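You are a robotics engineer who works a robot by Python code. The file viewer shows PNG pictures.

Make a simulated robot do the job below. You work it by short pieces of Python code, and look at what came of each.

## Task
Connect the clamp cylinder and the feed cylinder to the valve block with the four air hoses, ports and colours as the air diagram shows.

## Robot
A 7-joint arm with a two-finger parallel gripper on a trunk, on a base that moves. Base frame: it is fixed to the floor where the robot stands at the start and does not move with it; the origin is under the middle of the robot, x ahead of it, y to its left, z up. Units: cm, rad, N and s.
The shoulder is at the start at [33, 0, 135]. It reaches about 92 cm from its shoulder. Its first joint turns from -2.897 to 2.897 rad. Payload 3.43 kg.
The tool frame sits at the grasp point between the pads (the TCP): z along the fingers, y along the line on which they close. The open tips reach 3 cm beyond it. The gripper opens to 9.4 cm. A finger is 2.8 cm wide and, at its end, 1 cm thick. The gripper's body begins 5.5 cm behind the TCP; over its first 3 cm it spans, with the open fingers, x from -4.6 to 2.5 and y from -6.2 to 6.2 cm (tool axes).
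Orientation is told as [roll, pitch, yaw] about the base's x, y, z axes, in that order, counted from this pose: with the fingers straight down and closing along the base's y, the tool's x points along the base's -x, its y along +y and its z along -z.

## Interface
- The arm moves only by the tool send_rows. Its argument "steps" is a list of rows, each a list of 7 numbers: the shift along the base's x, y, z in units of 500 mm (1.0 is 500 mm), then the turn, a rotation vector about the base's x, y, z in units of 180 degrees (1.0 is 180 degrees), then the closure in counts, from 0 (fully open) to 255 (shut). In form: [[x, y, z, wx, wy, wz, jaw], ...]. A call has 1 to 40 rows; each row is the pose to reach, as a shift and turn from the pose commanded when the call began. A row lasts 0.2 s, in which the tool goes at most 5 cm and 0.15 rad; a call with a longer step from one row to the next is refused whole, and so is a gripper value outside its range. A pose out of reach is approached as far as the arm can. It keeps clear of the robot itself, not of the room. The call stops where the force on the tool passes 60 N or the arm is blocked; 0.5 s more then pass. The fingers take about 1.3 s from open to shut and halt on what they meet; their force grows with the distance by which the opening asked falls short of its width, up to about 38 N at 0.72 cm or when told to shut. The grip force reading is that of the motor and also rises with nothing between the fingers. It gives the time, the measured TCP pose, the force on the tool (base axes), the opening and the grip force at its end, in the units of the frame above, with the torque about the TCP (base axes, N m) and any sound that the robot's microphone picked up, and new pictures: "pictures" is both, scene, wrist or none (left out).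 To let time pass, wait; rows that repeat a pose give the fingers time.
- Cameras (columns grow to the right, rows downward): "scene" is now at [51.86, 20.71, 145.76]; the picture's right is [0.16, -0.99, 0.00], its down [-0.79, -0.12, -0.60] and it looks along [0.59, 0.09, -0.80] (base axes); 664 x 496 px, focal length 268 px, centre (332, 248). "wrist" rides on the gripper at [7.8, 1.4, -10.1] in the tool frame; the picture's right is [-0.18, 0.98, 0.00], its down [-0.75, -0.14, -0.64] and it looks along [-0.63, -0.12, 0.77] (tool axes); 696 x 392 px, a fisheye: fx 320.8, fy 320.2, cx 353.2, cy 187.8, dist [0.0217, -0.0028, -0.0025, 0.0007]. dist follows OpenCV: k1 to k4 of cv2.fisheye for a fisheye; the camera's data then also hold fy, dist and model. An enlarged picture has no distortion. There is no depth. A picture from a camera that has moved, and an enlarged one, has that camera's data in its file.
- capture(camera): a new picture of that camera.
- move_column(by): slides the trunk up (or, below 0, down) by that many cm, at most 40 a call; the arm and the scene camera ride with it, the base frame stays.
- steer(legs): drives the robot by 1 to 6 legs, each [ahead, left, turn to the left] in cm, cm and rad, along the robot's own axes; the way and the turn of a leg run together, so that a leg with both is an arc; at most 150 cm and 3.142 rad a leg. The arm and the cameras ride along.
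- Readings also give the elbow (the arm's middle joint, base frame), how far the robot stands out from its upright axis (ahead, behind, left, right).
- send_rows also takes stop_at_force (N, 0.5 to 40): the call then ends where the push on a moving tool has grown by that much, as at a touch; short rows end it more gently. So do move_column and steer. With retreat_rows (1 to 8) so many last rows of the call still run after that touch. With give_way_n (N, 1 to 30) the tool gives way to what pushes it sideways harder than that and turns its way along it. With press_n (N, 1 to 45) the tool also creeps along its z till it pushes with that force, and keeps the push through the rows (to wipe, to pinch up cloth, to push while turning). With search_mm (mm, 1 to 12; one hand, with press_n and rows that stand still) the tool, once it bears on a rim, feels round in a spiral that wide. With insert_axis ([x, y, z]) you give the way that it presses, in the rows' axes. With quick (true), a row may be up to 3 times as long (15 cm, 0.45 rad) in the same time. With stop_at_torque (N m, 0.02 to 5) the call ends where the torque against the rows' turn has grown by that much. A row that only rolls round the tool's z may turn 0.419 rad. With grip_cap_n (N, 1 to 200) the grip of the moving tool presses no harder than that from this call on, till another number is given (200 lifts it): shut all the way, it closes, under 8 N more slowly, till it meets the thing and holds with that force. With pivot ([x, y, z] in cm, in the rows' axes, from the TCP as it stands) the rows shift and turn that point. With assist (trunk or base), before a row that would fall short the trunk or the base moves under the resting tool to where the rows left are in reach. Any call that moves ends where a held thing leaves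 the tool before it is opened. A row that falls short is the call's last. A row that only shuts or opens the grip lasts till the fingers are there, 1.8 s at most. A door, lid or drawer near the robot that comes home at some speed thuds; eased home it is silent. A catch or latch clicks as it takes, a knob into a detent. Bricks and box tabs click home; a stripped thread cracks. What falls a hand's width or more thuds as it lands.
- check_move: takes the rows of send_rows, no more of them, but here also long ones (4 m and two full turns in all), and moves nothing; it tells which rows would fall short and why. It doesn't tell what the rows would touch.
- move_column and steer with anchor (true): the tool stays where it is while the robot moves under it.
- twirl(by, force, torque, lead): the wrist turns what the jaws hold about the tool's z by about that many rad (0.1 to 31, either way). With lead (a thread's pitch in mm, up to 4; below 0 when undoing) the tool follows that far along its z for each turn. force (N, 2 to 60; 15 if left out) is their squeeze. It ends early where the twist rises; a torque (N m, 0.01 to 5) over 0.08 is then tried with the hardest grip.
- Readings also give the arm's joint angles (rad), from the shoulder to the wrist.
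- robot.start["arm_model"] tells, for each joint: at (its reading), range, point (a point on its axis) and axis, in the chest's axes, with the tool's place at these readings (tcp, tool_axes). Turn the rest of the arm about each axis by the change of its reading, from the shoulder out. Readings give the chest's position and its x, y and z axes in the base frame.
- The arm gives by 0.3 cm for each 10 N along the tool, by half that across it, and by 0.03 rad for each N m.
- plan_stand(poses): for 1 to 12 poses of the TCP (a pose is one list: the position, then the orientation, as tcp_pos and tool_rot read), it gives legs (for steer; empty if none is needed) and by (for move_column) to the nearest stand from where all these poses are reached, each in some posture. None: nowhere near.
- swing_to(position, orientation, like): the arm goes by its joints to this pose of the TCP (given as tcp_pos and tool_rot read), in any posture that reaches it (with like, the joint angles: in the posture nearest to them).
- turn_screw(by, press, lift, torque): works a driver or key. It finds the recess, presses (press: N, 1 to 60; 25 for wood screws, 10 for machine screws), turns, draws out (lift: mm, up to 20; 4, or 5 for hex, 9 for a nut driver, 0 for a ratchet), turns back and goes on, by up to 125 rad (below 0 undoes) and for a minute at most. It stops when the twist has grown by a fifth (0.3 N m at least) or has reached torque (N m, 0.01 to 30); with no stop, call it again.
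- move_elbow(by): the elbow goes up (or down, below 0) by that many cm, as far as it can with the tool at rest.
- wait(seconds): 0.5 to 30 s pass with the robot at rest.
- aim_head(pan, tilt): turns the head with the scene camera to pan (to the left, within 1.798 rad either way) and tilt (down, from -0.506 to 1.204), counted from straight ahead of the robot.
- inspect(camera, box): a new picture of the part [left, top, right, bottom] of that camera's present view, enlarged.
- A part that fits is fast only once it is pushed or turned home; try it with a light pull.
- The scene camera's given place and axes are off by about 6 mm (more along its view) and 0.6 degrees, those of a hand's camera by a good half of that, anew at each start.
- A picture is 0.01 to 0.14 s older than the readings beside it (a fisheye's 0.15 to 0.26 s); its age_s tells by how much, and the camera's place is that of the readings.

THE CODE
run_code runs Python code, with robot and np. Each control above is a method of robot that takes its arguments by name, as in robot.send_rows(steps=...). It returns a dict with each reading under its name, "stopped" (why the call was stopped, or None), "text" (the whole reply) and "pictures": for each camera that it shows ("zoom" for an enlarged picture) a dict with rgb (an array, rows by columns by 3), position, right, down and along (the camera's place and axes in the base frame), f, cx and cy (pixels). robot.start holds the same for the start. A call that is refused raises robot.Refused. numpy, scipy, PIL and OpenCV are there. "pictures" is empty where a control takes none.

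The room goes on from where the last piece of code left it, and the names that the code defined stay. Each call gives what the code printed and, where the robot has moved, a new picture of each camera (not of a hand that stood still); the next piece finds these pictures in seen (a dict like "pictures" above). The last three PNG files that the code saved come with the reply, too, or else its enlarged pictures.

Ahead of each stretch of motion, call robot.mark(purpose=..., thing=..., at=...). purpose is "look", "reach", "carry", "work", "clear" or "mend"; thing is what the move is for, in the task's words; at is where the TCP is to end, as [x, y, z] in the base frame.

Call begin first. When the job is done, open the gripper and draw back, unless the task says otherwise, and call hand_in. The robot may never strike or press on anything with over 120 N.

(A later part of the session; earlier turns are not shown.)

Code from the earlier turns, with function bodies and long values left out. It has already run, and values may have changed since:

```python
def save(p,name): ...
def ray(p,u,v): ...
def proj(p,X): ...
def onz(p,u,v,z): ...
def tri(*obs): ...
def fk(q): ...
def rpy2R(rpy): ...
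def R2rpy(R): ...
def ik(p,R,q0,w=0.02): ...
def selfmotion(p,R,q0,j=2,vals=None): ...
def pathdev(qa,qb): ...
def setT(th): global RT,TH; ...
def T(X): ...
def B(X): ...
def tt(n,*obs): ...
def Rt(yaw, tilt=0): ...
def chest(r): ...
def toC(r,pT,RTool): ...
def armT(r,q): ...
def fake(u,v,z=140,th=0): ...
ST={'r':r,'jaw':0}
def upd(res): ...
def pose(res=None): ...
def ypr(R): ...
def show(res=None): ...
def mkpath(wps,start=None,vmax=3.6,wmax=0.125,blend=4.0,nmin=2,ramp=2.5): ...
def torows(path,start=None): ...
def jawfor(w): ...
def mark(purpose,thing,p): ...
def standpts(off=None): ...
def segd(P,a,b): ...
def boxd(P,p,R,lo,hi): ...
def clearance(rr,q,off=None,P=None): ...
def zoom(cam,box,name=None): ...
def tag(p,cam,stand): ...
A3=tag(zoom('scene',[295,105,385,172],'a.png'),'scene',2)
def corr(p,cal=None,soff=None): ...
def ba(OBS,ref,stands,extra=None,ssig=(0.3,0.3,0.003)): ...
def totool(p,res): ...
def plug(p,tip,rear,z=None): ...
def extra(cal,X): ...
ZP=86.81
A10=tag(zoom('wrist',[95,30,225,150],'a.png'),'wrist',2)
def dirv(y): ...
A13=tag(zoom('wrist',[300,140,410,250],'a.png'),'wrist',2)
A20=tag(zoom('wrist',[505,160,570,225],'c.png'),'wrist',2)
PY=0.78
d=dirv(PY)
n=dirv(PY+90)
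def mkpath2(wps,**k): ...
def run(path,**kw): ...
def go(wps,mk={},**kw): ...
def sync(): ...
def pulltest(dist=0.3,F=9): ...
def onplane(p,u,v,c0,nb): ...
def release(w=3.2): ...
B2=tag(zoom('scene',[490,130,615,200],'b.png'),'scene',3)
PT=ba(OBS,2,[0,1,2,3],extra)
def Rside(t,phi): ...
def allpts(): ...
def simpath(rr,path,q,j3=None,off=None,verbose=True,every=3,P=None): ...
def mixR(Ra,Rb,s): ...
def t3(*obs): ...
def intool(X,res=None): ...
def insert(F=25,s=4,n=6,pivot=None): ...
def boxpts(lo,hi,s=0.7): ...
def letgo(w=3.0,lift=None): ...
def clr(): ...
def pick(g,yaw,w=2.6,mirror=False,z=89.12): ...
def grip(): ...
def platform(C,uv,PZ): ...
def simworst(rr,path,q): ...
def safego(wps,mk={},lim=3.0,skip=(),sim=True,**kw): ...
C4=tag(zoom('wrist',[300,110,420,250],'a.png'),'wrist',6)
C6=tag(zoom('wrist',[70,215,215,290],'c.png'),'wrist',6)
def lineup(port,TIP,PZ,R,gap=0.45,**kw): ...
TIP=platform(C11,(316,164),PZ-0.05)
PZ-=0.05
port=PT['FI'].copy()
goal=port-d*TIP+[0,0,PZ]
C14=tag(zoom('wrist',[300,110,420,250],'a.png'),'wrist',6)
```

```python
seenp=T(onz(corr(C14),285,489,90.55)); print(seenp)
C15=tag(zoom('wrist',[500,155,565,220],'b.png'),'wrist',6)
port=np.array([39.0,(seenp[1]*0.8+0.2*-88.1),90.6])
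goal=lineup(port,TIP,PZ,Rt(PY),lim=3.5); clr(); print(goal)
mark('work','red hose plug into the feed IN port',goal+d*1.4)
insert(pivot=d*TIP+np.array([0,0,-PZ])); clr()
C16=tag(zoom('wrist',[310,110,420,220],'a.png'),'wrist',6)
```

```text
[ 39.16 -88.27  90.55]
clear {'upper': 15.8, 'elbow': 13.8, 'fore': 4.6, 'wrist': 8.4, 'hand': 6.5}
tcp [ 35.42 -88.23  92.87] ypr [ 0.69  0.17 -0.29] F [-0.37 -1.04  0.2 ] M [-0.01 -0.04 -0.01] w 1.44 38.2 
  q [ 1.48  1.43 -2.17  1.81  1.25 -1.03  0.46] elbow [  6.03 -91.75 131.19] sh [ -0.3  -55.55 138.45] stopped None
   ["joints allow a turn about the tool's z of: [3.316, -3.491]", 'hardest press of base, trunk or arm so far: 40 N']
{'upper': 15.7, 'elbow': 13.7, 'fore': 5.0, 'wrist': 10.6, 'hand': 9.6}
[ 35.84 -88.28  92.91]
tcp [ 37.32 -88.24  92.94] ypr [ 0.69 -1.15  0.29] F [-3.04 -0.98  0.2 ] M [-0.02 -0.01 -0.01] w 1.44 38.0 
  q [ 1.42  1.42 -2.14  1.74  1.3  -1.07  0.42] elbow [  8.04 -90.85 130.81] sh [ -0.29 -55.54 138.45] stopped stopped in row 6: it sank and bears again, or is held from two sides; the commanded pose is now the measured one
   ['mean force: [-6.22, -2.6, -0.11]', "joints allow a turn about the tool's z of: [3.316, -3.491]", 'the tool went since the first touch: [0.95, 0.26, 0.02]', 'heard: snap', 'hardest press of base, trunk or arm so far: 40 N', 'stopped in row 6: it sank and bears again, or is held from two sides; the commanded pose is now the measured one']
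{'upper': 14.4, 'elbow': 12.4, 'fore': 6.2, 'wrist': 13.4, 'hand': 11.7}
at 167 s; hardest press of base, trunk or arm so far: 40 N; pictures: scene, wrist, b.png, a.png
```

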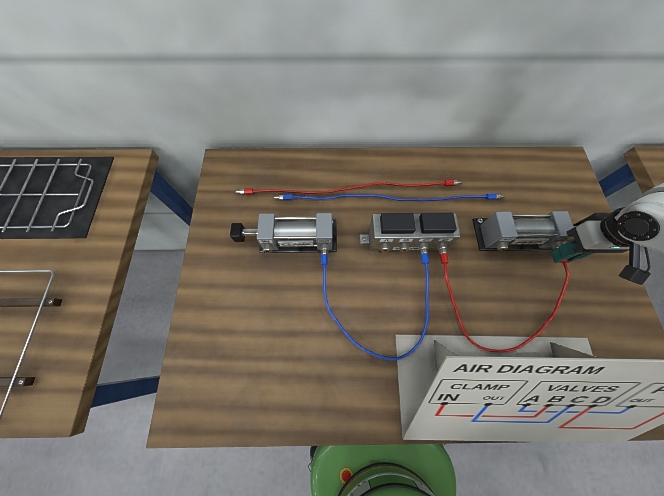

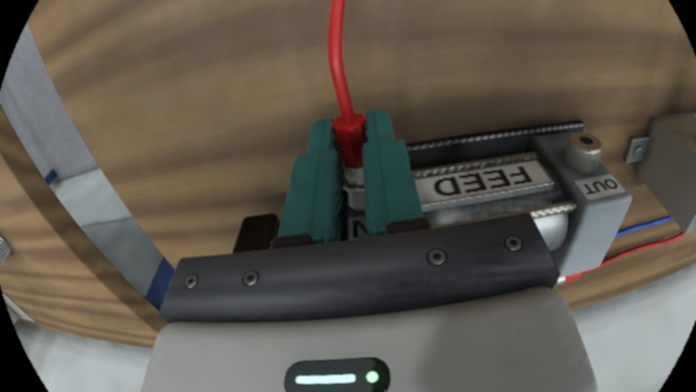

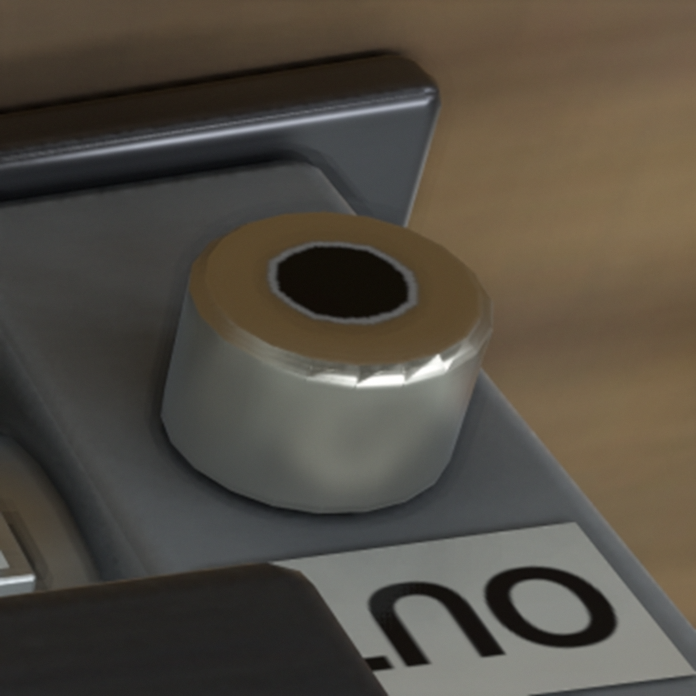

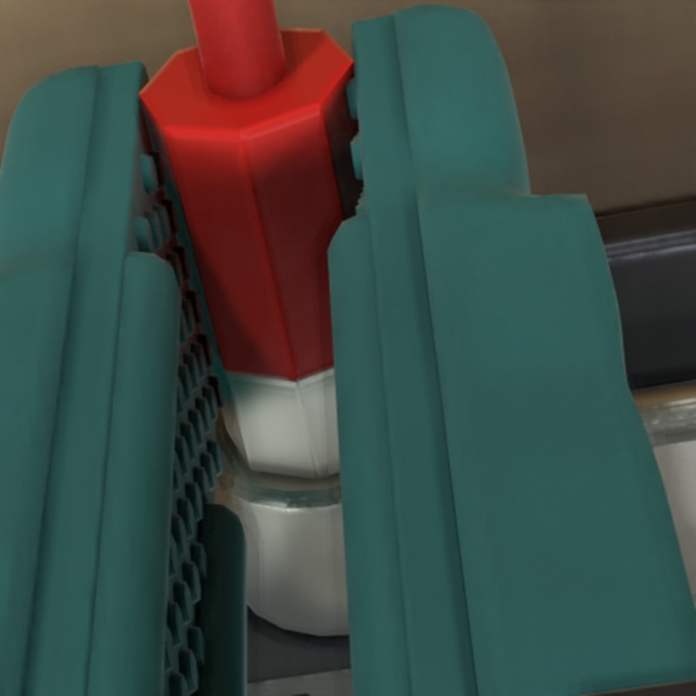

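```python
print('FO',t3((C15,342,282),(C6,582,257),(B2,166,328)))
mark('work','light pull on the red plug in the feed IN port',pose()[0])
pulltest(0.33,10)
C17=tag(zoom('scene',[420,165,520,210],'b.png'),'scene',6)
```

```text
FO (array([ 39.  , -75.35,  90.37]), [0.1, 0.07, 0.06])
tcp [ 37.3  -88.24  92.92] ypr [ 0.8  -0.69  0.17] F [ 6.56 -2.6  -0.3 ] M [-0.07 -0.15 -0.07] w 1.44 38.5 
  q [ 1.42  1.42 -2.14  1.74  1.29 -1.06  0.42] elbow [  8.23 -91.3  130.96] sh [ -0.26 -55.56 138.44] stopped None
   ["joints allow a turn about the tool's z of: [3.316, -3.491]", 'hardest press of base, trunk or arm so far: 40 N']
moved [-0.02 -0.   -0.02]
at 168 s; hardest press of base, trunk or arm so far: 40 N; pictures: scene, wrist, b.png
```

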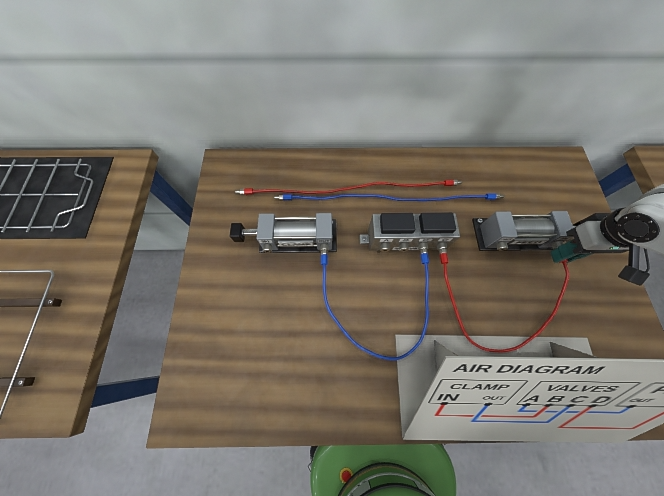

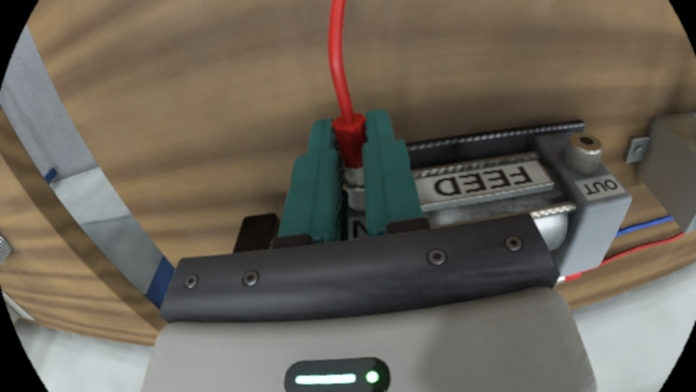

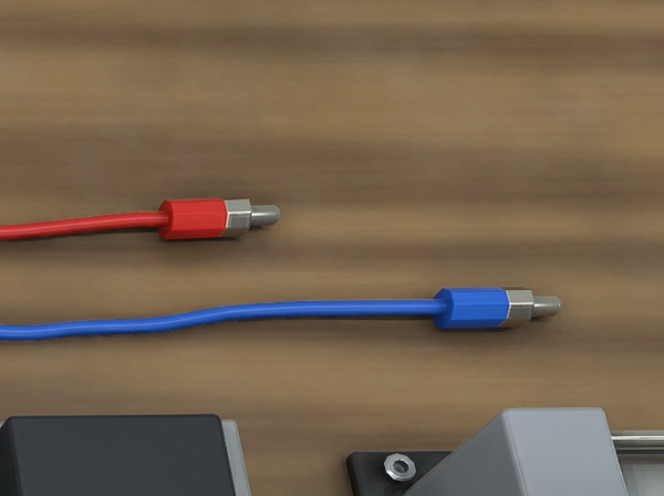

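```python
a,dd=plug(C17,(277,214),(166,219)); yaw=np.degrees(np.arctan2(dd[1],dd[0])); g=a-3.25*dd; g[2]=89.1
mark('clear','red hose plug in the feed IN port',[38,-86,103])
p,R,j=letgo()
mark('reach','far red hose, right plug',g)
safego([(p+[-0.2,0,4.5],R,j),([42,-84,104],Rt(-25),j),([57,-70,101],Rt(yaw+8),j),(g+[0,0,7.5],Rt(yaw),j)],pictures='both'); clr()
C18=tag(zoom('wrist',[280,40,430,190],'a.png'),'wrist',6)
```

```text
tip [ 59.65 -71.09  86.81] rear [ 59.39 -66.55  86.81] len 4.55 yaw -86.7
clear {'upper': 13.5, 'elbow': 12.3, 'fore': 6.4, 'wrist': 13.0, 'hand': 10.4}
tcp [ 59.34 -67.92  96.39] ypr [-86.8   -0.17   0.11] F [-0.1  -0.39  0.5 ] M [ 0.01 -0.01 -0.01] w 2.91 0.0 
  q [ 0.75  1.31 -1.84  1.29  1.38 -1.25  2.12] elbow [ 28.06 -77.35 127.89] sh [ -0.35 -55.66 138.58] stopped None
   ["joints allow a turn about the tool's z of: [0.873, -5.061]", 'hardest press of base, trunk or arm so far: 40 N']
{'upper': 13.1, 'elbow': 11.7, 'fore': 14.7, 'wrist': 34.1, 'hand': 35.3}
at 173 s; hardest press of base, trunk or arm so far: 40 N; pictures: scene, wrist, a.png
```

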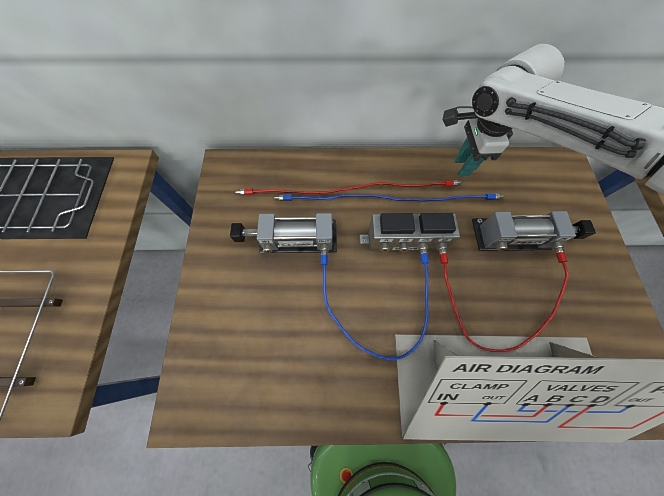

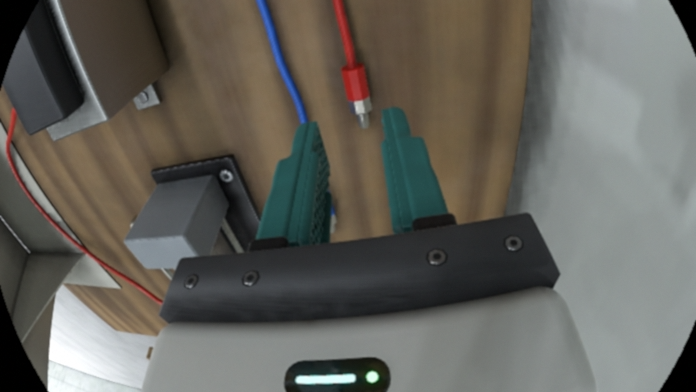

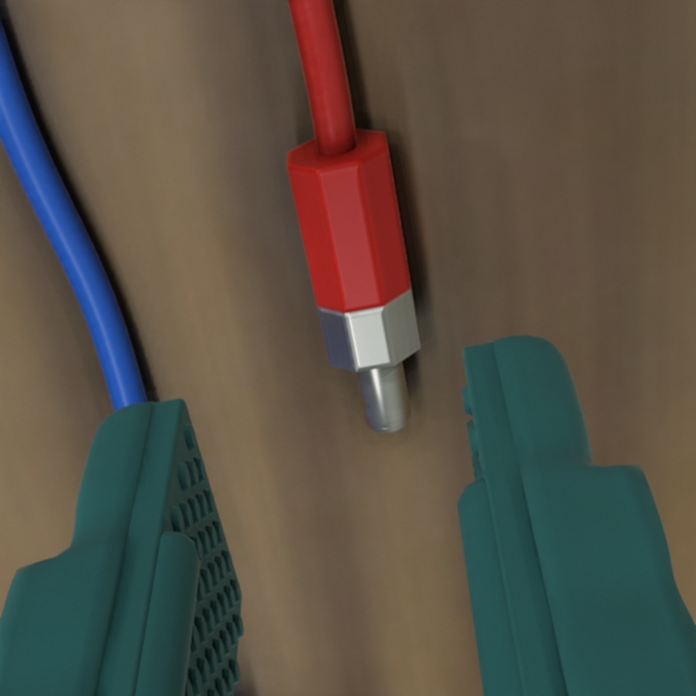

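```python
def aim(C,tip,rearuv,z=None):
    z=ZP if z is None else z
    a,dd=plug(C,tip,rearuv,z=z); rear=T(onz(corr(C),*rearuv,z)); g=(a-3.25*dd+rear+1.4*dd)/2; yaw=np.degrees(np.arctan2(dd[1],dd[0])); print(g,yaw); return g,yaw
g,yaw=aim(C18,(387,420),(337,149))
pick(g,yaw,w=2.9); clr()
PZ=grip(); PZ=(PZ+ST['cmd'][0][2]-ZP)/2; print('PZ',PZ)
C19=tag(zoom('wrist',[290,100,420,215],'b.png'),'wrist',6)
assert 1.25<ST['r']['gripper_width']<1.55
port=PT['B'].copy(); port[2]=90.58; goal=port-d*3.2+[0,0,PZ]
mark('carry','red hose to valve port B',goal)
p,R=ST['cmd']
safego([(p+[-0.3,0.5,7],R,255),([50,-59,105],Rt(-60),255),([34,-50,104],Rt(-5),255)],lim=4,pictures='both'); clr()
```

```text
tip [ 59.57 -70.67  86.81] rear [ 59.35 -66.23  86.81] len 4.45 yaw -87.1
[ 59.41 -67.53  86.81] -87.11026439066168
clear {'upper': 10.5, 'elbow': 9.4, 'fore': 12.4, 'wrist': 34.0, 'hand': 34.3}
tcp [ 59.3  -67.53  89.98] ypr [-87.32  -0.23   0.  ] F [0.15 0.17 0.  ] M [-0.01  0.03 -0.02] w 2.91 0.1 
  q [ 0.68  1.21 -1.87  1.13  1.35 -1.16  2.07] elbow [ 28.4  -74.66 124.27] sh [ -0.24 -55.63 138.36] stopped None
   ["joints allow a turn about the tool's z of: [1.047, -5.061]", 'hardest press of base, trunk or arm so far: 40 N']
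tcp [ 59.38 -67.58  89.07] ypr [-87.32  -0.23   0.  ] F [-0.49 -0.29 -0.5 ] M [ 0.03 -0.03 -0.01] w 2.91 0.1 
  q [ 0.66  1.21 -1.89  1.1   1.38 -1.13  2.06] elbow [ 28.6  -73.9  124.05] sh [ -0.24 -55.62 138.34] stopped None
   ["joints allow a turn about the tool's z of: [1.047, -5.061]", 'hardest press of base, trunk or arm so far: 40 N']
{'upper': 10.4, 'elbow': 9.3, 'fore': 12.3, 'wrist': 34.3, 'hand': 34.2}
tcp [ 59.51 -67.52  89.07] ypr [-86.92  -0.17   0.  ] F [-0.68  0.59 -0.5 ] M [-0.03  0.02 -0.03] w 1.37 38.6 
  q [ 0.66  1.21 -1.89  1.09  1.38 -1.13  2.05] elbow [ 28.71 -73.69 124.07] sh [ -0.24 -55.63 138.34] stopped None
   ['mean force: [0.11, -0.05, 0.35]', "joints allow a turn about the tool's z of: [1.047, -5.061]", 'hardest press of base, trunk or arm so far: 40 N']
PZ 2.2675624999999826
clear {'upper': 10.7, 'elbow': 9.6, 'fore': 11.6, 'wrist': 11.6, 'hand': 7.1}
tcp [ 33.84 -49.81 104.16] ypr [-4.87 -0.23 -0.11] F [ 0.78 -0.2   0.4 ] M [-0.01 -0.04 -0.02] w 1.37 37.5 
  q [ 0.87  1.51 -2.05  2.44  1.16 -1.32  1.71] elbow [ 26.14 -81.75 134.09] sh [ -0.3  -55.53 138.3 ] stopped None
   ["joints allow a turn about the tool's z of: [1.571, -5.061]", 'hardest press of base, trunk or arm so far: 40 N']
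{'upper': 17.5, 'elbow': 16.2, 'fore': 11.7, 'wrist': 11.7, 'hand': 7.0}
at 181 s; hardest press of base, trunk or arm so far: 40 N; pictures: scene, wrist, b.png
```

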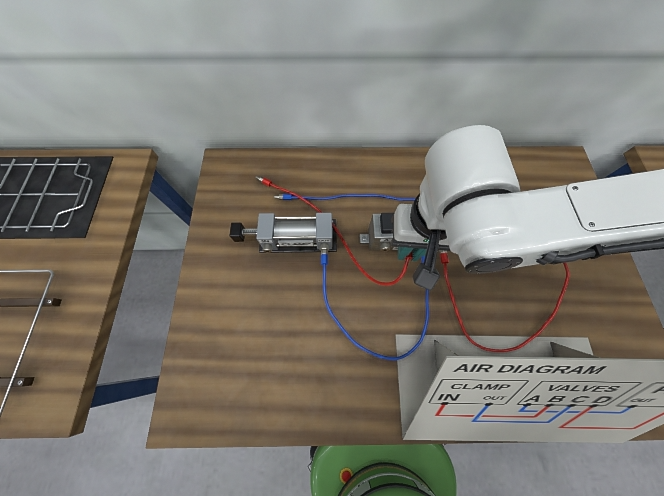

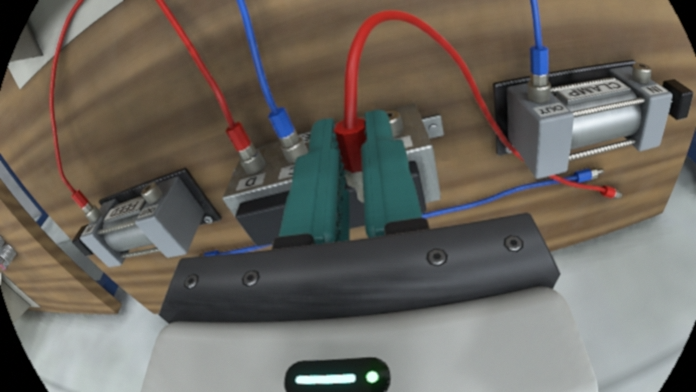

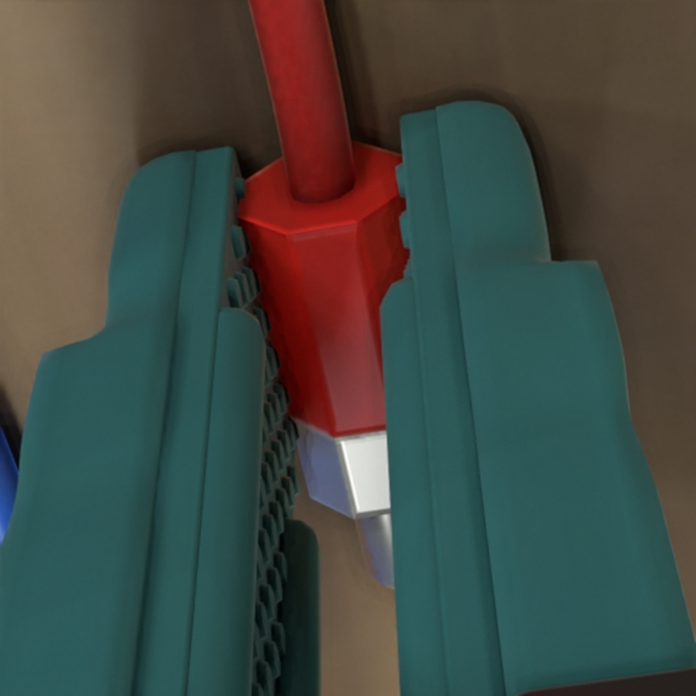

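```python
TIP=platform(C19,(322,188),PZ)
wps=[(port-d*6.0+n*1.3+[0,0,4.6],Rt(PY),255)]
print(simworst(ST['r'],mkpath2(wps+[(port-d*4.8+[0,0,PZ],Rt(PY),255)]),ST['r']['joint angles']))
safego(wps,lim=4.0,pictures='both'); clr()
C20=tag(zoom('wrist',[300,110,420,250],'a.png'),'wrist',6); print(proj(corr(C20),B(port)))
```

```text
rear in tool [ 1.15 -0.24  2.27]
{'upper': 11.8, 'elbow': 9.8, 'fore': 5.0, 'wrist': 5.0, 'hand': 5.7}
clear {'upper': 12.7, 'elbow': 10.7, 'fore': 5.1, 'wrist': 5.1, 'hand': 6.0}
tcp [ 32.57 -51.37  95.08] ypr [ 0.8   0.17 -0.06] F [-0.7   0.08  0.4 ] M [ 0.   -0.03 -0.03] w 1.37 37.7 
  q [ 0.9   1.37 -2.28  2.31  0.9  -1.23  1.59] elbow [ 23.97 -81.82 128.63] sh [ -0.34 -55.55 138.8 ] stopped None
   ["joints allow a turn about the tool's z of: [2.094, -4.887]", 'hardest press of base, trunk or arm so far: 40 N']
{'upper': 12.5, 'elbow': 10.5, 'fore': 5.0, 'wrist': 5.0, 'hand': 6.0}
[315.65 493.75]
at 183 s; hardest press of base, trunk or arm so far: 40 N; pictures: scene, wrist, a.png
```

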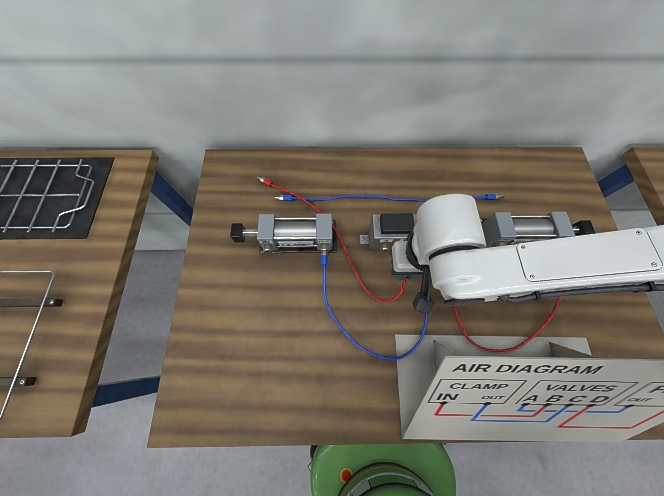

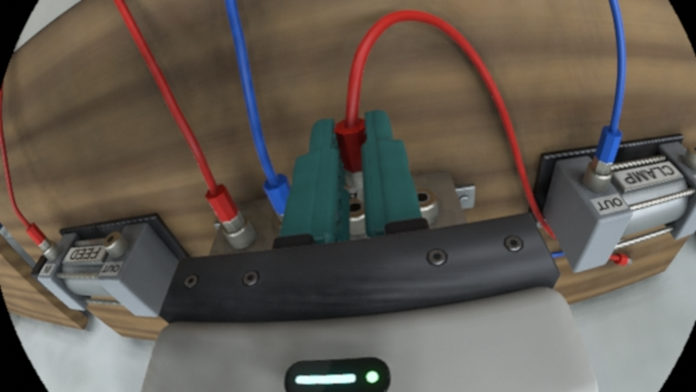

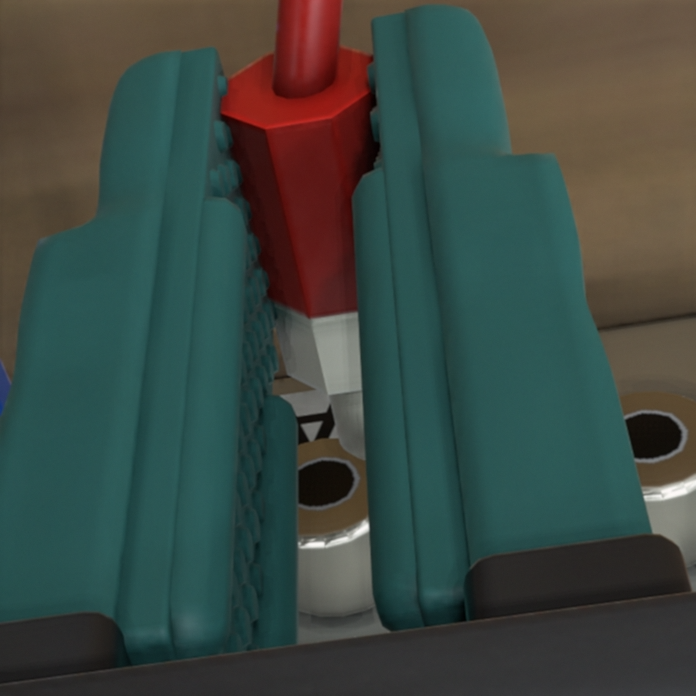

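```python
TIP=3.22
seenp=T(onz(corr(C20),324,483,90.55)); print(seenp, T(onz(corr(C20),652,435,90.55)))
port=np.array([38.58,(seenp[1]*0.6+0.4*PT['B'][1]),90.58])
goal=lineup(port,TIP,PZ,Rt(PY),lim=3.5); clr(); print(goal)
mark('work','red hose plug into valve port B',goal+d*1.4)
insert(pivot=d*TIP+np.array([0,0,-PZ])); clr()
C21=tag(zoom('wrist',[310,110,420,220],'a.png'),'wrist',6)
C22=tag(zoom('scene',[245,165,345,235],'b.png'),'scene',6)
```

```text
[ 38.45 -52.53  90.55] [ 38.38 -48.2   90.55]
clear {'upper': 11.7, 'elbow': 9.7, 'fore': 4.9, 'wrist': 4.9, 'hand': 6.3}
tcp [ 34.9  -52.64  93.01] ypr [ 0.8   0.11 -0.11] F [ 0.48 -0.54 -0.9 ] M [ 0.   -0.03 -0.04] w 1.37 38.0 
  q [ 0.89  1.36 -2.29  2.21  0.93 -1.17  1.52] elbow [ 24.4  -81.46 128.44] sh [ -0.28 -55.47 138.4 ] stopped None
   ["joints allow a turn about the tool's z of: [2.269, -4.712]", 'hardest press of base, trunk or arm so far: 40 N']
{'upper': 12.0, 'elbow': 10.1, 'fore': 6.7, 'wrist': 6.7, 'hand': 9.3}
[ 35.36 -52.63  92.85]
tcp [ 36.7  -52.55  92.93] ypr [ 0.97 -1.15  0.06] F [-3.6  -1.15  1.3 ] M [-0.03 -0.09 -0.05] w 1.37 37.4 
  q [ 0.86  1.36 -2.25  2.15  1.   -1.16  1.46] elbow [ 25.27 -80.83 128.7 ] sh [ -0.27 -55.48 138.41] stopped stopped in row 6: it sank and bears again, or is held from two sides; the commanded pose is now the measured one
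   ['mean force: [-8.1, -2.15, 0.11]', "joints allow a turn about the tool's z of: [2.269, -4.712]", 'the tool went since the first touch: [0.98, 0.28, 0.04]', 'heard: snap', 'hardest press of base, trunk or arm so far: 40 N', 'stopped in row 6: it sank and bears again, or is held from two sides; the commanded pose is now the measured one']
{'upper': 12.5, 'elbow': 10.6, 'fore': 8.9, 'wrist': 8.9, 'hand': 10.9}
at 188 s; hardest press of base, trunk or arm so far: 40 N; pictures: scene, wrist, a.png, b.png
```

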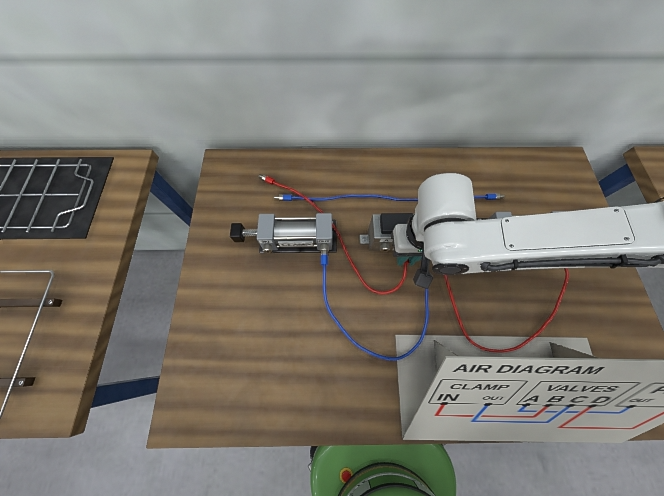

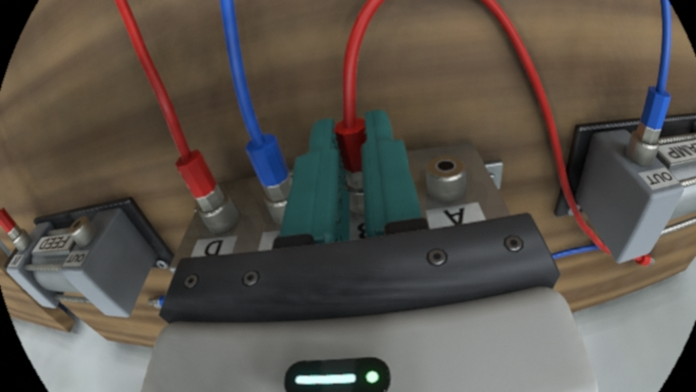

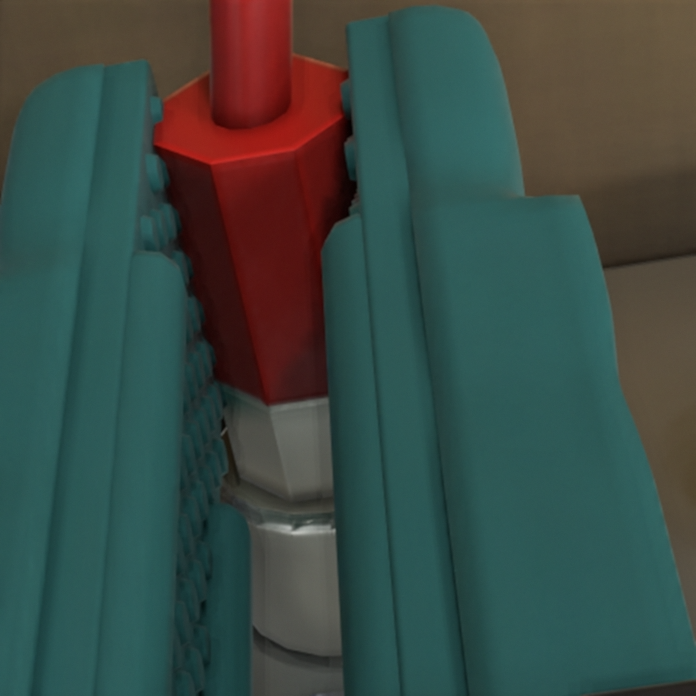

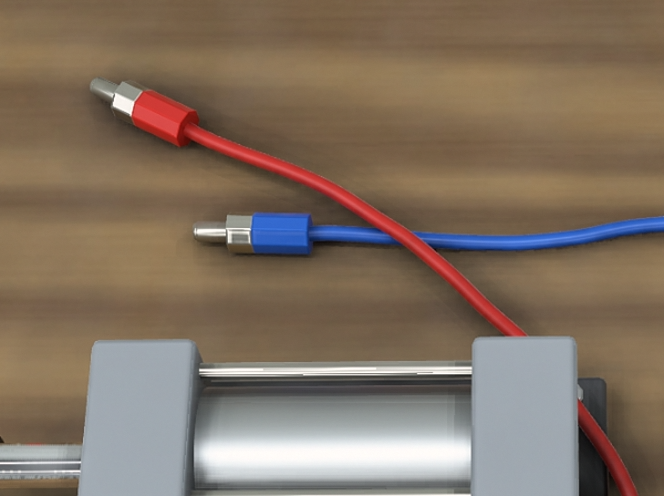

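```python
mark('work','light pull on the red plug in port B',pose()[0])
pulltest(0.33,10)
assert (RT.T@np.array(ST['r']['ft_force']))[0]>3
g,yaw=aim(C22,(93,85),(189,129)); g[2]=89.1
mark('clear','red hose plug in port B',[44,-47,105])
p,R,j=letgo(2.8)
safego([(p+[-0.2,0,4.5],R,j),([44,-48,105],Rt(25),j)]); clr()
mark('reach','far red hose, left plug',g)
upd(robot.steer(legs=[[1.5,20,0]])); sync(); show(); clr()
safego([([57,-20.5,102],Rt(yaw-5),jawfor(3.0)),(g+[0,0,7.5],Rt(yaw),jawfor(3.0))],pictures='both'); clr()
D1=tag(zoom('wrist',[280,40,430,190],'a.png'),'wrist',7)
```

```text
tcp [ 36.68 -52.55  92.91] ypr [ 1.03 -0.63  0.06] F [ 7.37 -0.23 -1.2 ] M [-0.04 -0.15  0.  ] w 1.36 38.2 
  q [ 0.87  1.36 -2.25  2.16  0.99 -1.17  1.47] elbow [ 25.16 -80.78 128.47] sh [ -0.25 -55.47 138.39] stopped None
   ["joints allow a turn about the tool's z of: [2.269, -4.712]", 'hardest press of base, trunk or arm so far: 40 N']
moved [-0.02  0.   -0.02]
tip [ 61.71 -16.28  86.81] rear [ 59.59 -20.39  86.81] len 4.62 yaw 62.7
[ 60.22 -19.16  86.81] 62.66727345683177
clear {'upper': 12.7, 'elbow': 10.8, 'fore': 8.8, 'wrist': 8.8, 'hand': 9.6}
tcp [ 43.6  -47.84 105.02] ypr [25.1  -0.63  0.06] F [-0.9 -0.7  0.1] M [-0.01 -0.01  0.03] w 2.77 0.0 
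  q [ 0.7   1.59 -1.98  2.12  1.38 -1.22  1.02] elbow [ 30.09 -77.23 137.51] sh [ -0.28 -55.47 138.4 ] stopped None
   ["joints allow a turn about the tool's z of: [2.269, -4.014]", 'hardest press of base, trunk or arm so far: 40 N']
{'upper': 20.0, 'elbow': 21.1, 'fore': 19.9, 'wrist': 19.9, 'hand': 16.2}
tcp [ 45.17 -28.03 104.96] ypr [25.1  -0.63  0.06] F [ 0.22  0.05 -0.6 ] M [ 0.    0.02 -0.01] w 2.77 0.0 
  q [ 0.7   1.59 -1.98  2.13  1.37 -1.22  1.02] elbow [ 31.58 -57.12 137.54] sh [  1.19 -35.82 138.44] stopped None
   ['hardest press of base, trunk or arm so far: 40 N']
{'upper': 20.2, 'elbow': 21.9, 'fore': 24.0, 'wrist': 29.5, 'hand': 25.7}
clear {'upper': 19.2, 'elbow': 21.2, 'fore': 24.2, 'wrist': 30.2, 'hand': 26.4}
tcp [ 60.27 -19.02  96.88] ypr [62.85 -0.11 -0.11] F [-0.2  -0.78  0.7 ] M [ 0.   -0.02  0.01] w 2.94 0.1 
  q [ 0.24  1.4  -1.95  1.29  1.51 -1.16  0.  ] elbow [ 37.3  -41.17 131.07] sh [  1.16 -35.83 138.15] stopped None
   ["joints allow a turn about the tool's z of: [2.967, -2.967]", 'hardest press of base, trunk or arm so far: 40 N']
{'upper': 19.0, 'elbow': 21.2, 'fore': 24.2, 'wrist': 45.8, 'hand': 42.3}
at 198 s; hardest press of base, trunk or arm so far: 40 N; pictures: scene, wrist, a.png
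```

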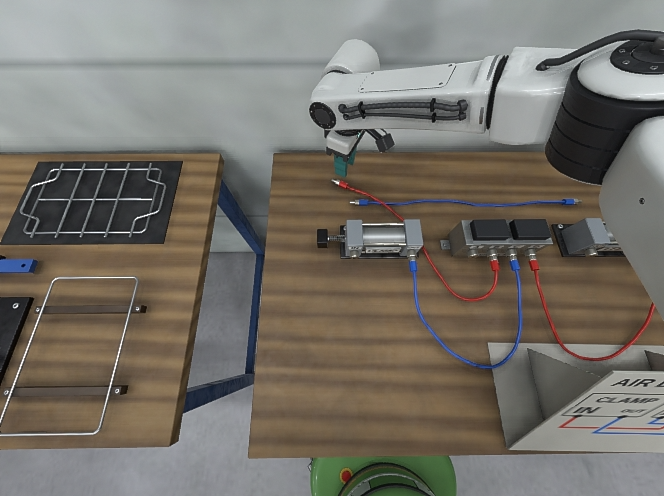

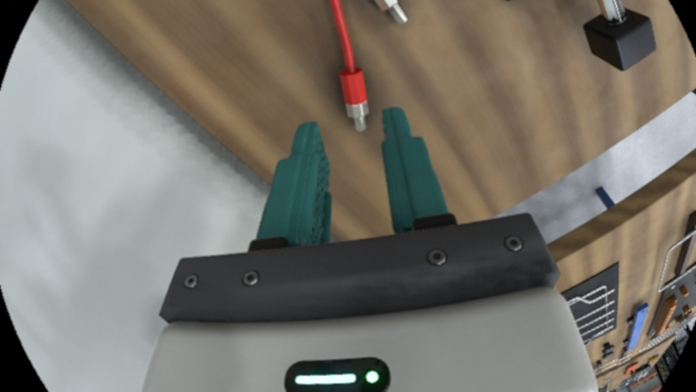

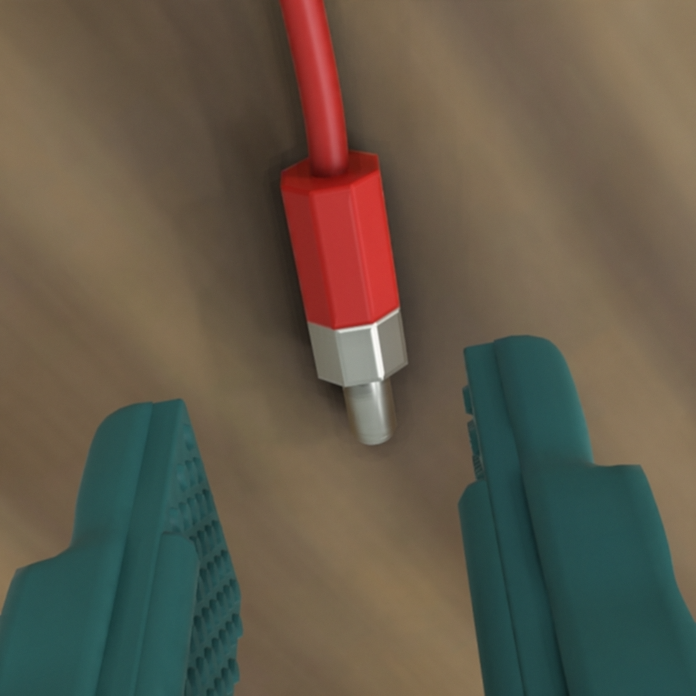

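```python
g,yaw=aim(D1,(375,432),(329,171))
pick(g,yaw,w=2.9); clr()
PZ=grip(); PZ=(PZ+ST['cmd'][0][2]-ZP)/2; print('PZ',PZ)
D2=tag(zoom('wrist',[290,100,420,215],'b.png'),'wrist',7)
assert 1.25<ST['r']['gripper_width']<1.55
port=PT['CI'].copy(); port[2]=90.58; goal=port-d*3.2+[0,0,PZ]
mark('carry','red hose to the clamp IN port',goal)
p,R=ST['cmd']
safego([(p+[-1.5,-1.5,8],R,255),([42,-29,119],Rt(25),255),([33,-21,105],Rt(3),255)],lim=4,pictures='both'); clr()
```

```text
tip [ 61.81 -16.14  86.81] rear [ 59.7  -20.07  86.81] len 4.46 yaw 61.8
[ 60.32 -18.92  86.81] 61.75431754721747
clear {'upper': 17.5, 'elbow': 19.0, 'fore': 22.0, 'wrist': 45.6, 'hand': 42.4}
tcp [ 60.34 -18.81  90.02] ypr [61.88 -0.17  0.11] F [-0.   -0.82  0.2 ] M [-0.02  0.   -0.03] w 2.94 0.0 
  q [ 0.16  1.27 -1.97  1.09  1.47 -1.09 -0.07] elbow [ 36.25 -38.15 126.41] sh [  1.21 -35.87 138.42] stopped None
   ["joints allow a turn about the tool's z of: [3.142, -2.793]", 'hardest press of base, trunk or arm so far: 40 N']
tcp [ 60.3  -18.92  88.93] ypr [61.88 -0.06  0.11] F [ 0.32  0.43 -0.3 ] M [-0.02  0.   -0.04] w 2.94 0.2 
  q [ 0.15  1.27 -2.    1.07  1.49 -1.06 -0.07] elbow [ 36.29 -37.61 125.86] sh [  1.27 -35.73 138.11] stopped None
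   ["joints allow a turn about the tool's z of: [3.142, -2.793]", 'hardest press of base, trunk or arm so far: 40 N']
{'upper': 17.5, 'elbow': 19.0, 'fore': 22.0, 'wrist': 45.2, 'hand': 42.9}
tcp [ 60.31 -19.02  89.09] ypr [61.82  0.06 -0.4 ] F [0.2  0.36 0.2 ] M [ 0.02 -0.    0.03] w 1.35 38.2 
  q [ 0.15  1.28 -2.    1.09  1.48 -1.06 -0.06] elbow [ 36.37 -37.85 125.83] sh [  1.27 -35.73 138.14] stopped None
   ['mean force: [0.05, -0.2, -0.01]', "joints allow a turn about the tool's z of: [3.142, -2.793]", 'hardest press of base, trunk or arm so far: 40 N']
PZ 2.2647374999999883
clear {'upper': 17.6, 'elbow': 19.1, 'fore': 21.9, 'wrist': 26.6, 'hand': 24.7}
tcp [ 32.99 -21.17 105.01] ypr [2.86 0.06 0.17] F [ 0.21 -0.78 -0.2 ] M [ 0.   -0.02  0.03] w 1.35 37.9 
  q [ 0.59  1.57 -2.05  2.44  1.19 -1.26  1.86] elbow [ 34.1  -53.78 136.81] sh [  1.32 -35.94 138.35] stopped None
   ["joints allow a turn about the tool's z of: [1.222, -5.061]", 'hardest press of base, trunk or arm so far: 40 N']
{'upper': 20.0, 'elbow': 22.3, 'fore': 21.8, 'wrist': 26.3, 'hand': 25.0}
at 206 s; hardest press of base, trunk or arm so far: 40 N; pictures: scene, wrist, b.png
```

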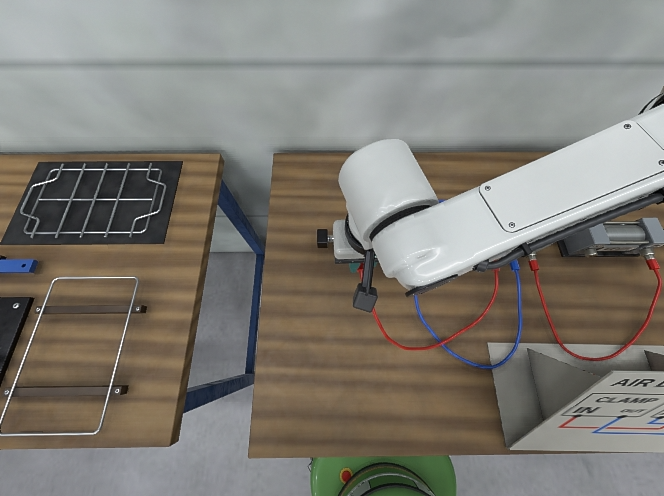

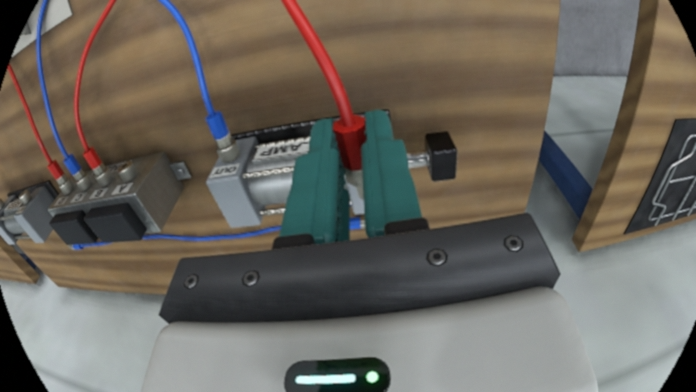

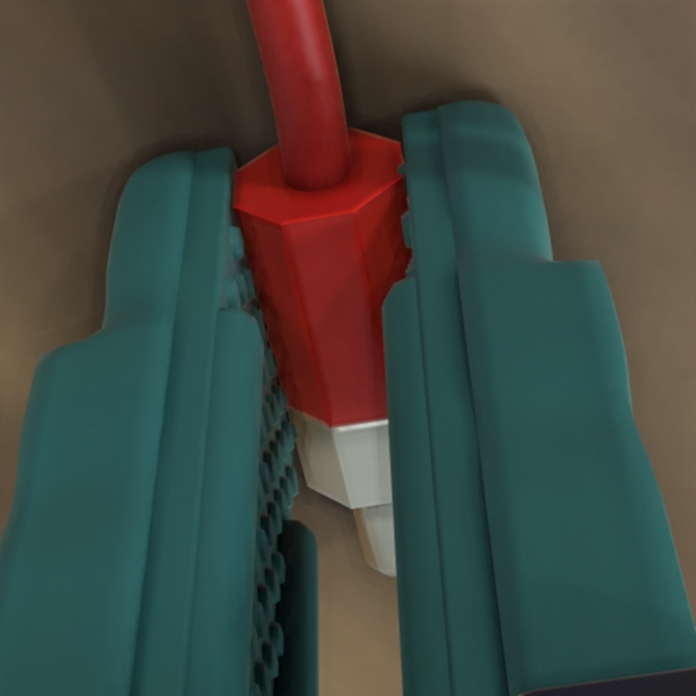

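```python
TIP=3.22-(191-177)*0.0105
safego([(port-d*6.0+n*1.3+[0,0,4.6],Rt(PY),255)],lim=4.0,pictures='both'); clr()
D3=tag(zoom('wrist',[300,110,420,250],'a.png'),'wrist',7); print(proj(corr(D3),B(port)))
```

```text
clear {'upper': 15.4, 'elbow': 16.2, 'fore': 16.5, 'wrist': 24.0, 'hand': 20.7}
tcp [ 32.07 -20.2   95.03] ypr [ 0.74  0.23 -0.23] F [-0.31  0.39  0.  ] M [0.01 0.01 0.01] w 1.35 37.6 
  q [ 0.54  1.38 -2.25  2.28  0.94 -1.22  1.92] elbow [ 33.63 -51.87 129.05] sh [  1.33 -35.93 138.39] stopped None
   ["joints allow a turn about the tool's z of: [1.745, -5.236]", 'hardest press of base, trunk or arm so far: 40 N']
{'upper': 15.5, 'elbow': 16.2, 'fore': 16.5, 'wrist': 23.9, 'hand': 20.7}
[326.07 489.92]
at 208 s; hardest press of base, trunk or arm so far: 40 N; pictures: scene, wrist, a.png
```

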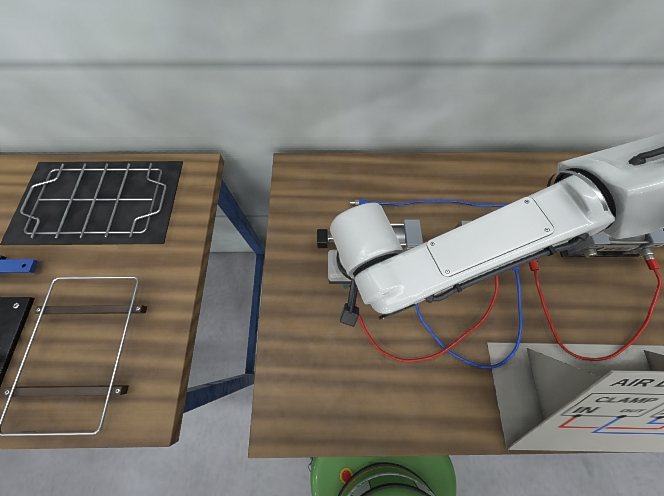

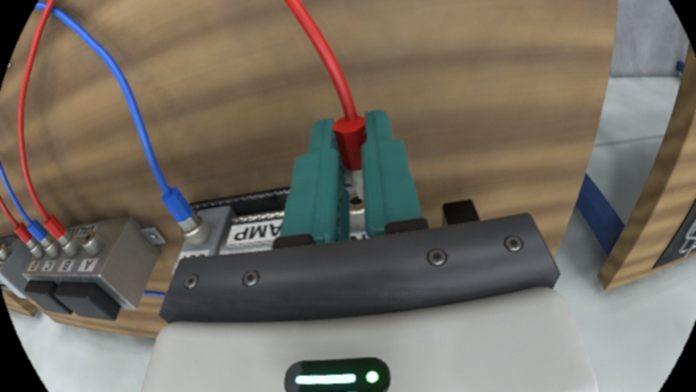

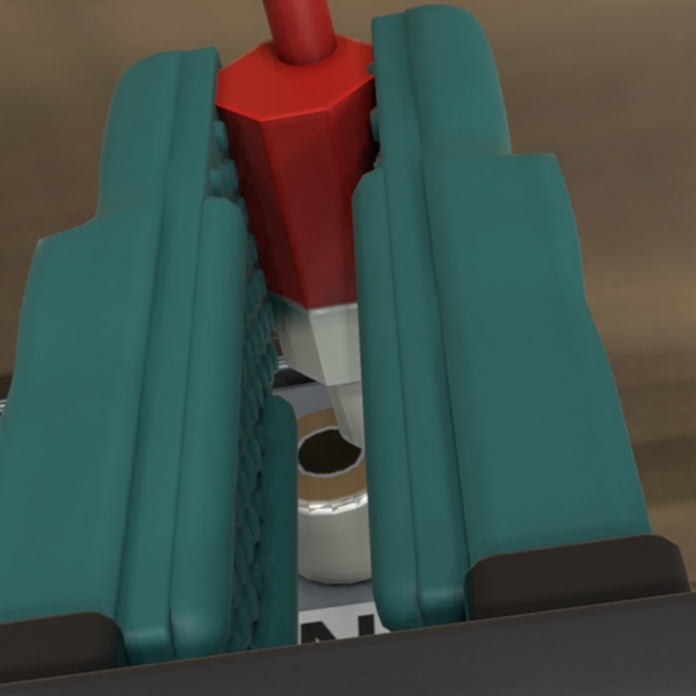

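```python
D4=tag(zoom('wrist',[60,215,170,275],'a.png'),'wrist',7); print('A pred',proj(corr(D4),B(PT['A'])),'vFL',proj(corr(D4),B(PT['vFL'])))
print(T(onz(corr(D3),331,452,90.55)))
print(D3['position']-np.array(ST['r']['tcp_pos']), totool(D3,ST['r'])['position'], totool(C20,C20['r'])['position'],totool(C14,C14['r'])['position'],totool(A13,A13['r'])['position'])
print(t3((D3,331,452),(A20,336,287),(A3,138,349),(A10,591,513)))
D5=tag(zoom('scene',[470,330,560,460],'b.png'),'scene',7)
print(ST['cmd'][0],ypr(ST['cmd'][1]))
c_,A_=chest(ST['r']); a_,b_,_=fk(np.array(ST['r']['joint angles'])); print('fk',T(c_+A_@a_),ypr(RT.T@A_@b_))
for C in (C20,C14,C4,A13):
    c_,A_=chest(C['r']); a_,b_,_=fk(np.array(C['r']['joint angles'])); print(T(c_+A_@a_)-pose(C['r'])[0],ypr(RT.T@A_@b_)-ypr(pose(C['r'])[1]))
```

```text
A pred [223.32 323.41] vFL [274.2  487.12]
[ 37.55 -21.25  90.55]
[-7.82 -0.76 10.09] [  7.71   1.26 -10.13] [  7.79   1.35 -10.02] [  7.77   1.43 -10.07] [  7.85   1.33 -10.18]
(array([ 38.26, -21.38,  90.17]), [0.27, 0.08, 0.1, 0.13])
[ 32.13 -20.21  95.11] [ 0.76  0.1  -0.1 ]
fk [ 32.29 -20.37  95.18] [ 0.64  0.34 -0.11]
[-0.02 -0.06  0.21] [ 0.07  0.1  -0.03]
[-0.11  0.07 -0.07] [0.11 0.01 0.08]
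[-0.13 -0.15 -0.16] [-0.03 -0.18  0.01]
[-0.03 -0.04  0.05] [ 0.11 -0.02  0.11]
at 208 s; hardest press of base, trunk or arm so far: 40 N; pictures: a.png, b.png
```

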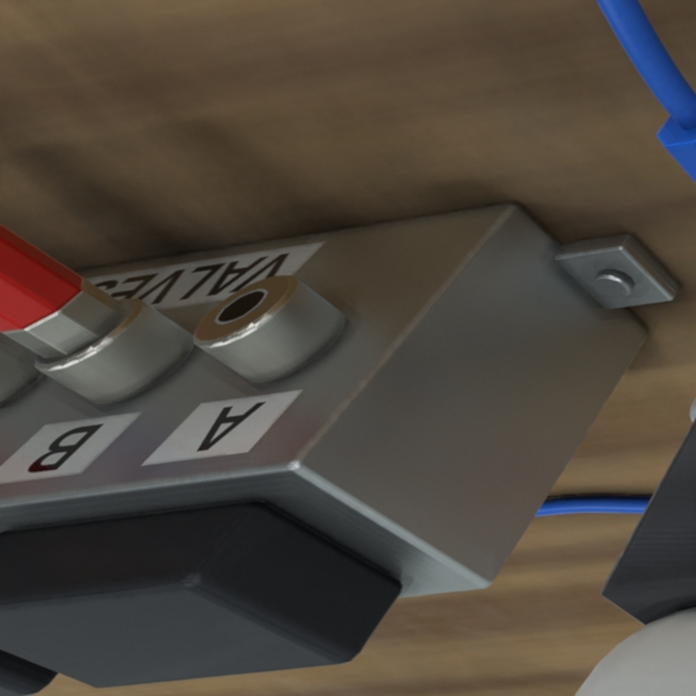

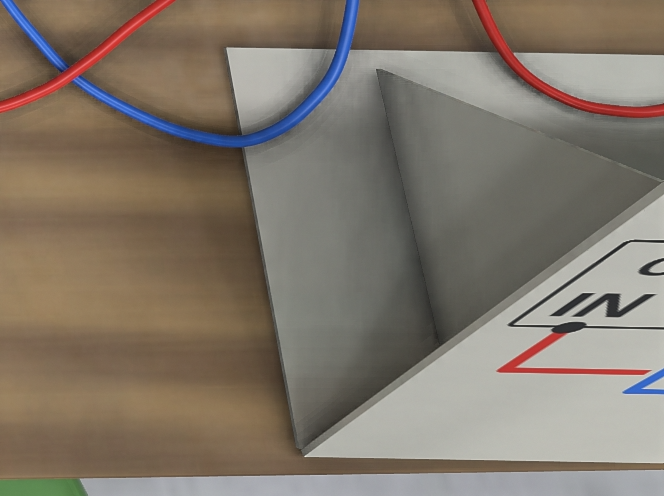

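```python
def offs(lst):
    A=np.zeros((3,3)); b=np.zeros(3); RR=[]
    for p,u,v,X in lst:
        o,dd=ray(corr(p),u,v); o=T(o); dd=RT.T@dd; M=np.eye(3)-np.outer(dd,dd); A+=M; b+=M@(o-X); RR.append((M,o-X))
    t=np.linalg.solve(A,b); print('things appear shifted by',t,[round(float(np.linalg.norm(M@(x-t))),2) for M,x in RR]); return t
t=offs([(D3,331,452,PT['CI']),(D4,240,306,PT['A']),(D4,296,465,PT['vFL']),(D4,492,585,PT['vBL'])])
print(PT['CI']+t)
```

```text
things appear shifted by [-0.    0.09 -0.51] [0.01, 0.07, 0.01, 0.09]
[ 38.19 -21.33  89.85]
at 208 s; hardest press of base, trunk or arm so far: 40 N; pictures: none, as the robot has not moved
```

```python
upd(robot.wait(seconds=0.5)); show()
D6=tag(zoom('wrist',[300,110,420,250],'a.png'),'wrist',7); print(proj(corr(D6),B(PT['CI'])),D6['position'],D3['position'])
```

```text
tcp [ 32.07 -20.2   95.07] ypr [ 0.74  0.23 -0.23] F [-0.15 -0.58  0.7 ] M [ 0.02 -0.06  0.01] w 1.35 38.5 
  q [ 0.54  1.38 -2.25  2.28  0.94 -1.22  1.92] elbow [ 33.63 -51.87 129.05] sh [  1.32 -35.92 138.39] stopped None
   ['mean force: [-0.32, 0.47, -0.16]', 'hardest press of base, trunk or arm so far: 40 N']
[325.99 476.37] [ 86.35  72.39 105.17] [ 86.35  72.4  105.12]
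at 208 s; hardest press of base, trunk or arm so far: 40 N; pictures: scene, wrist, a.png
```

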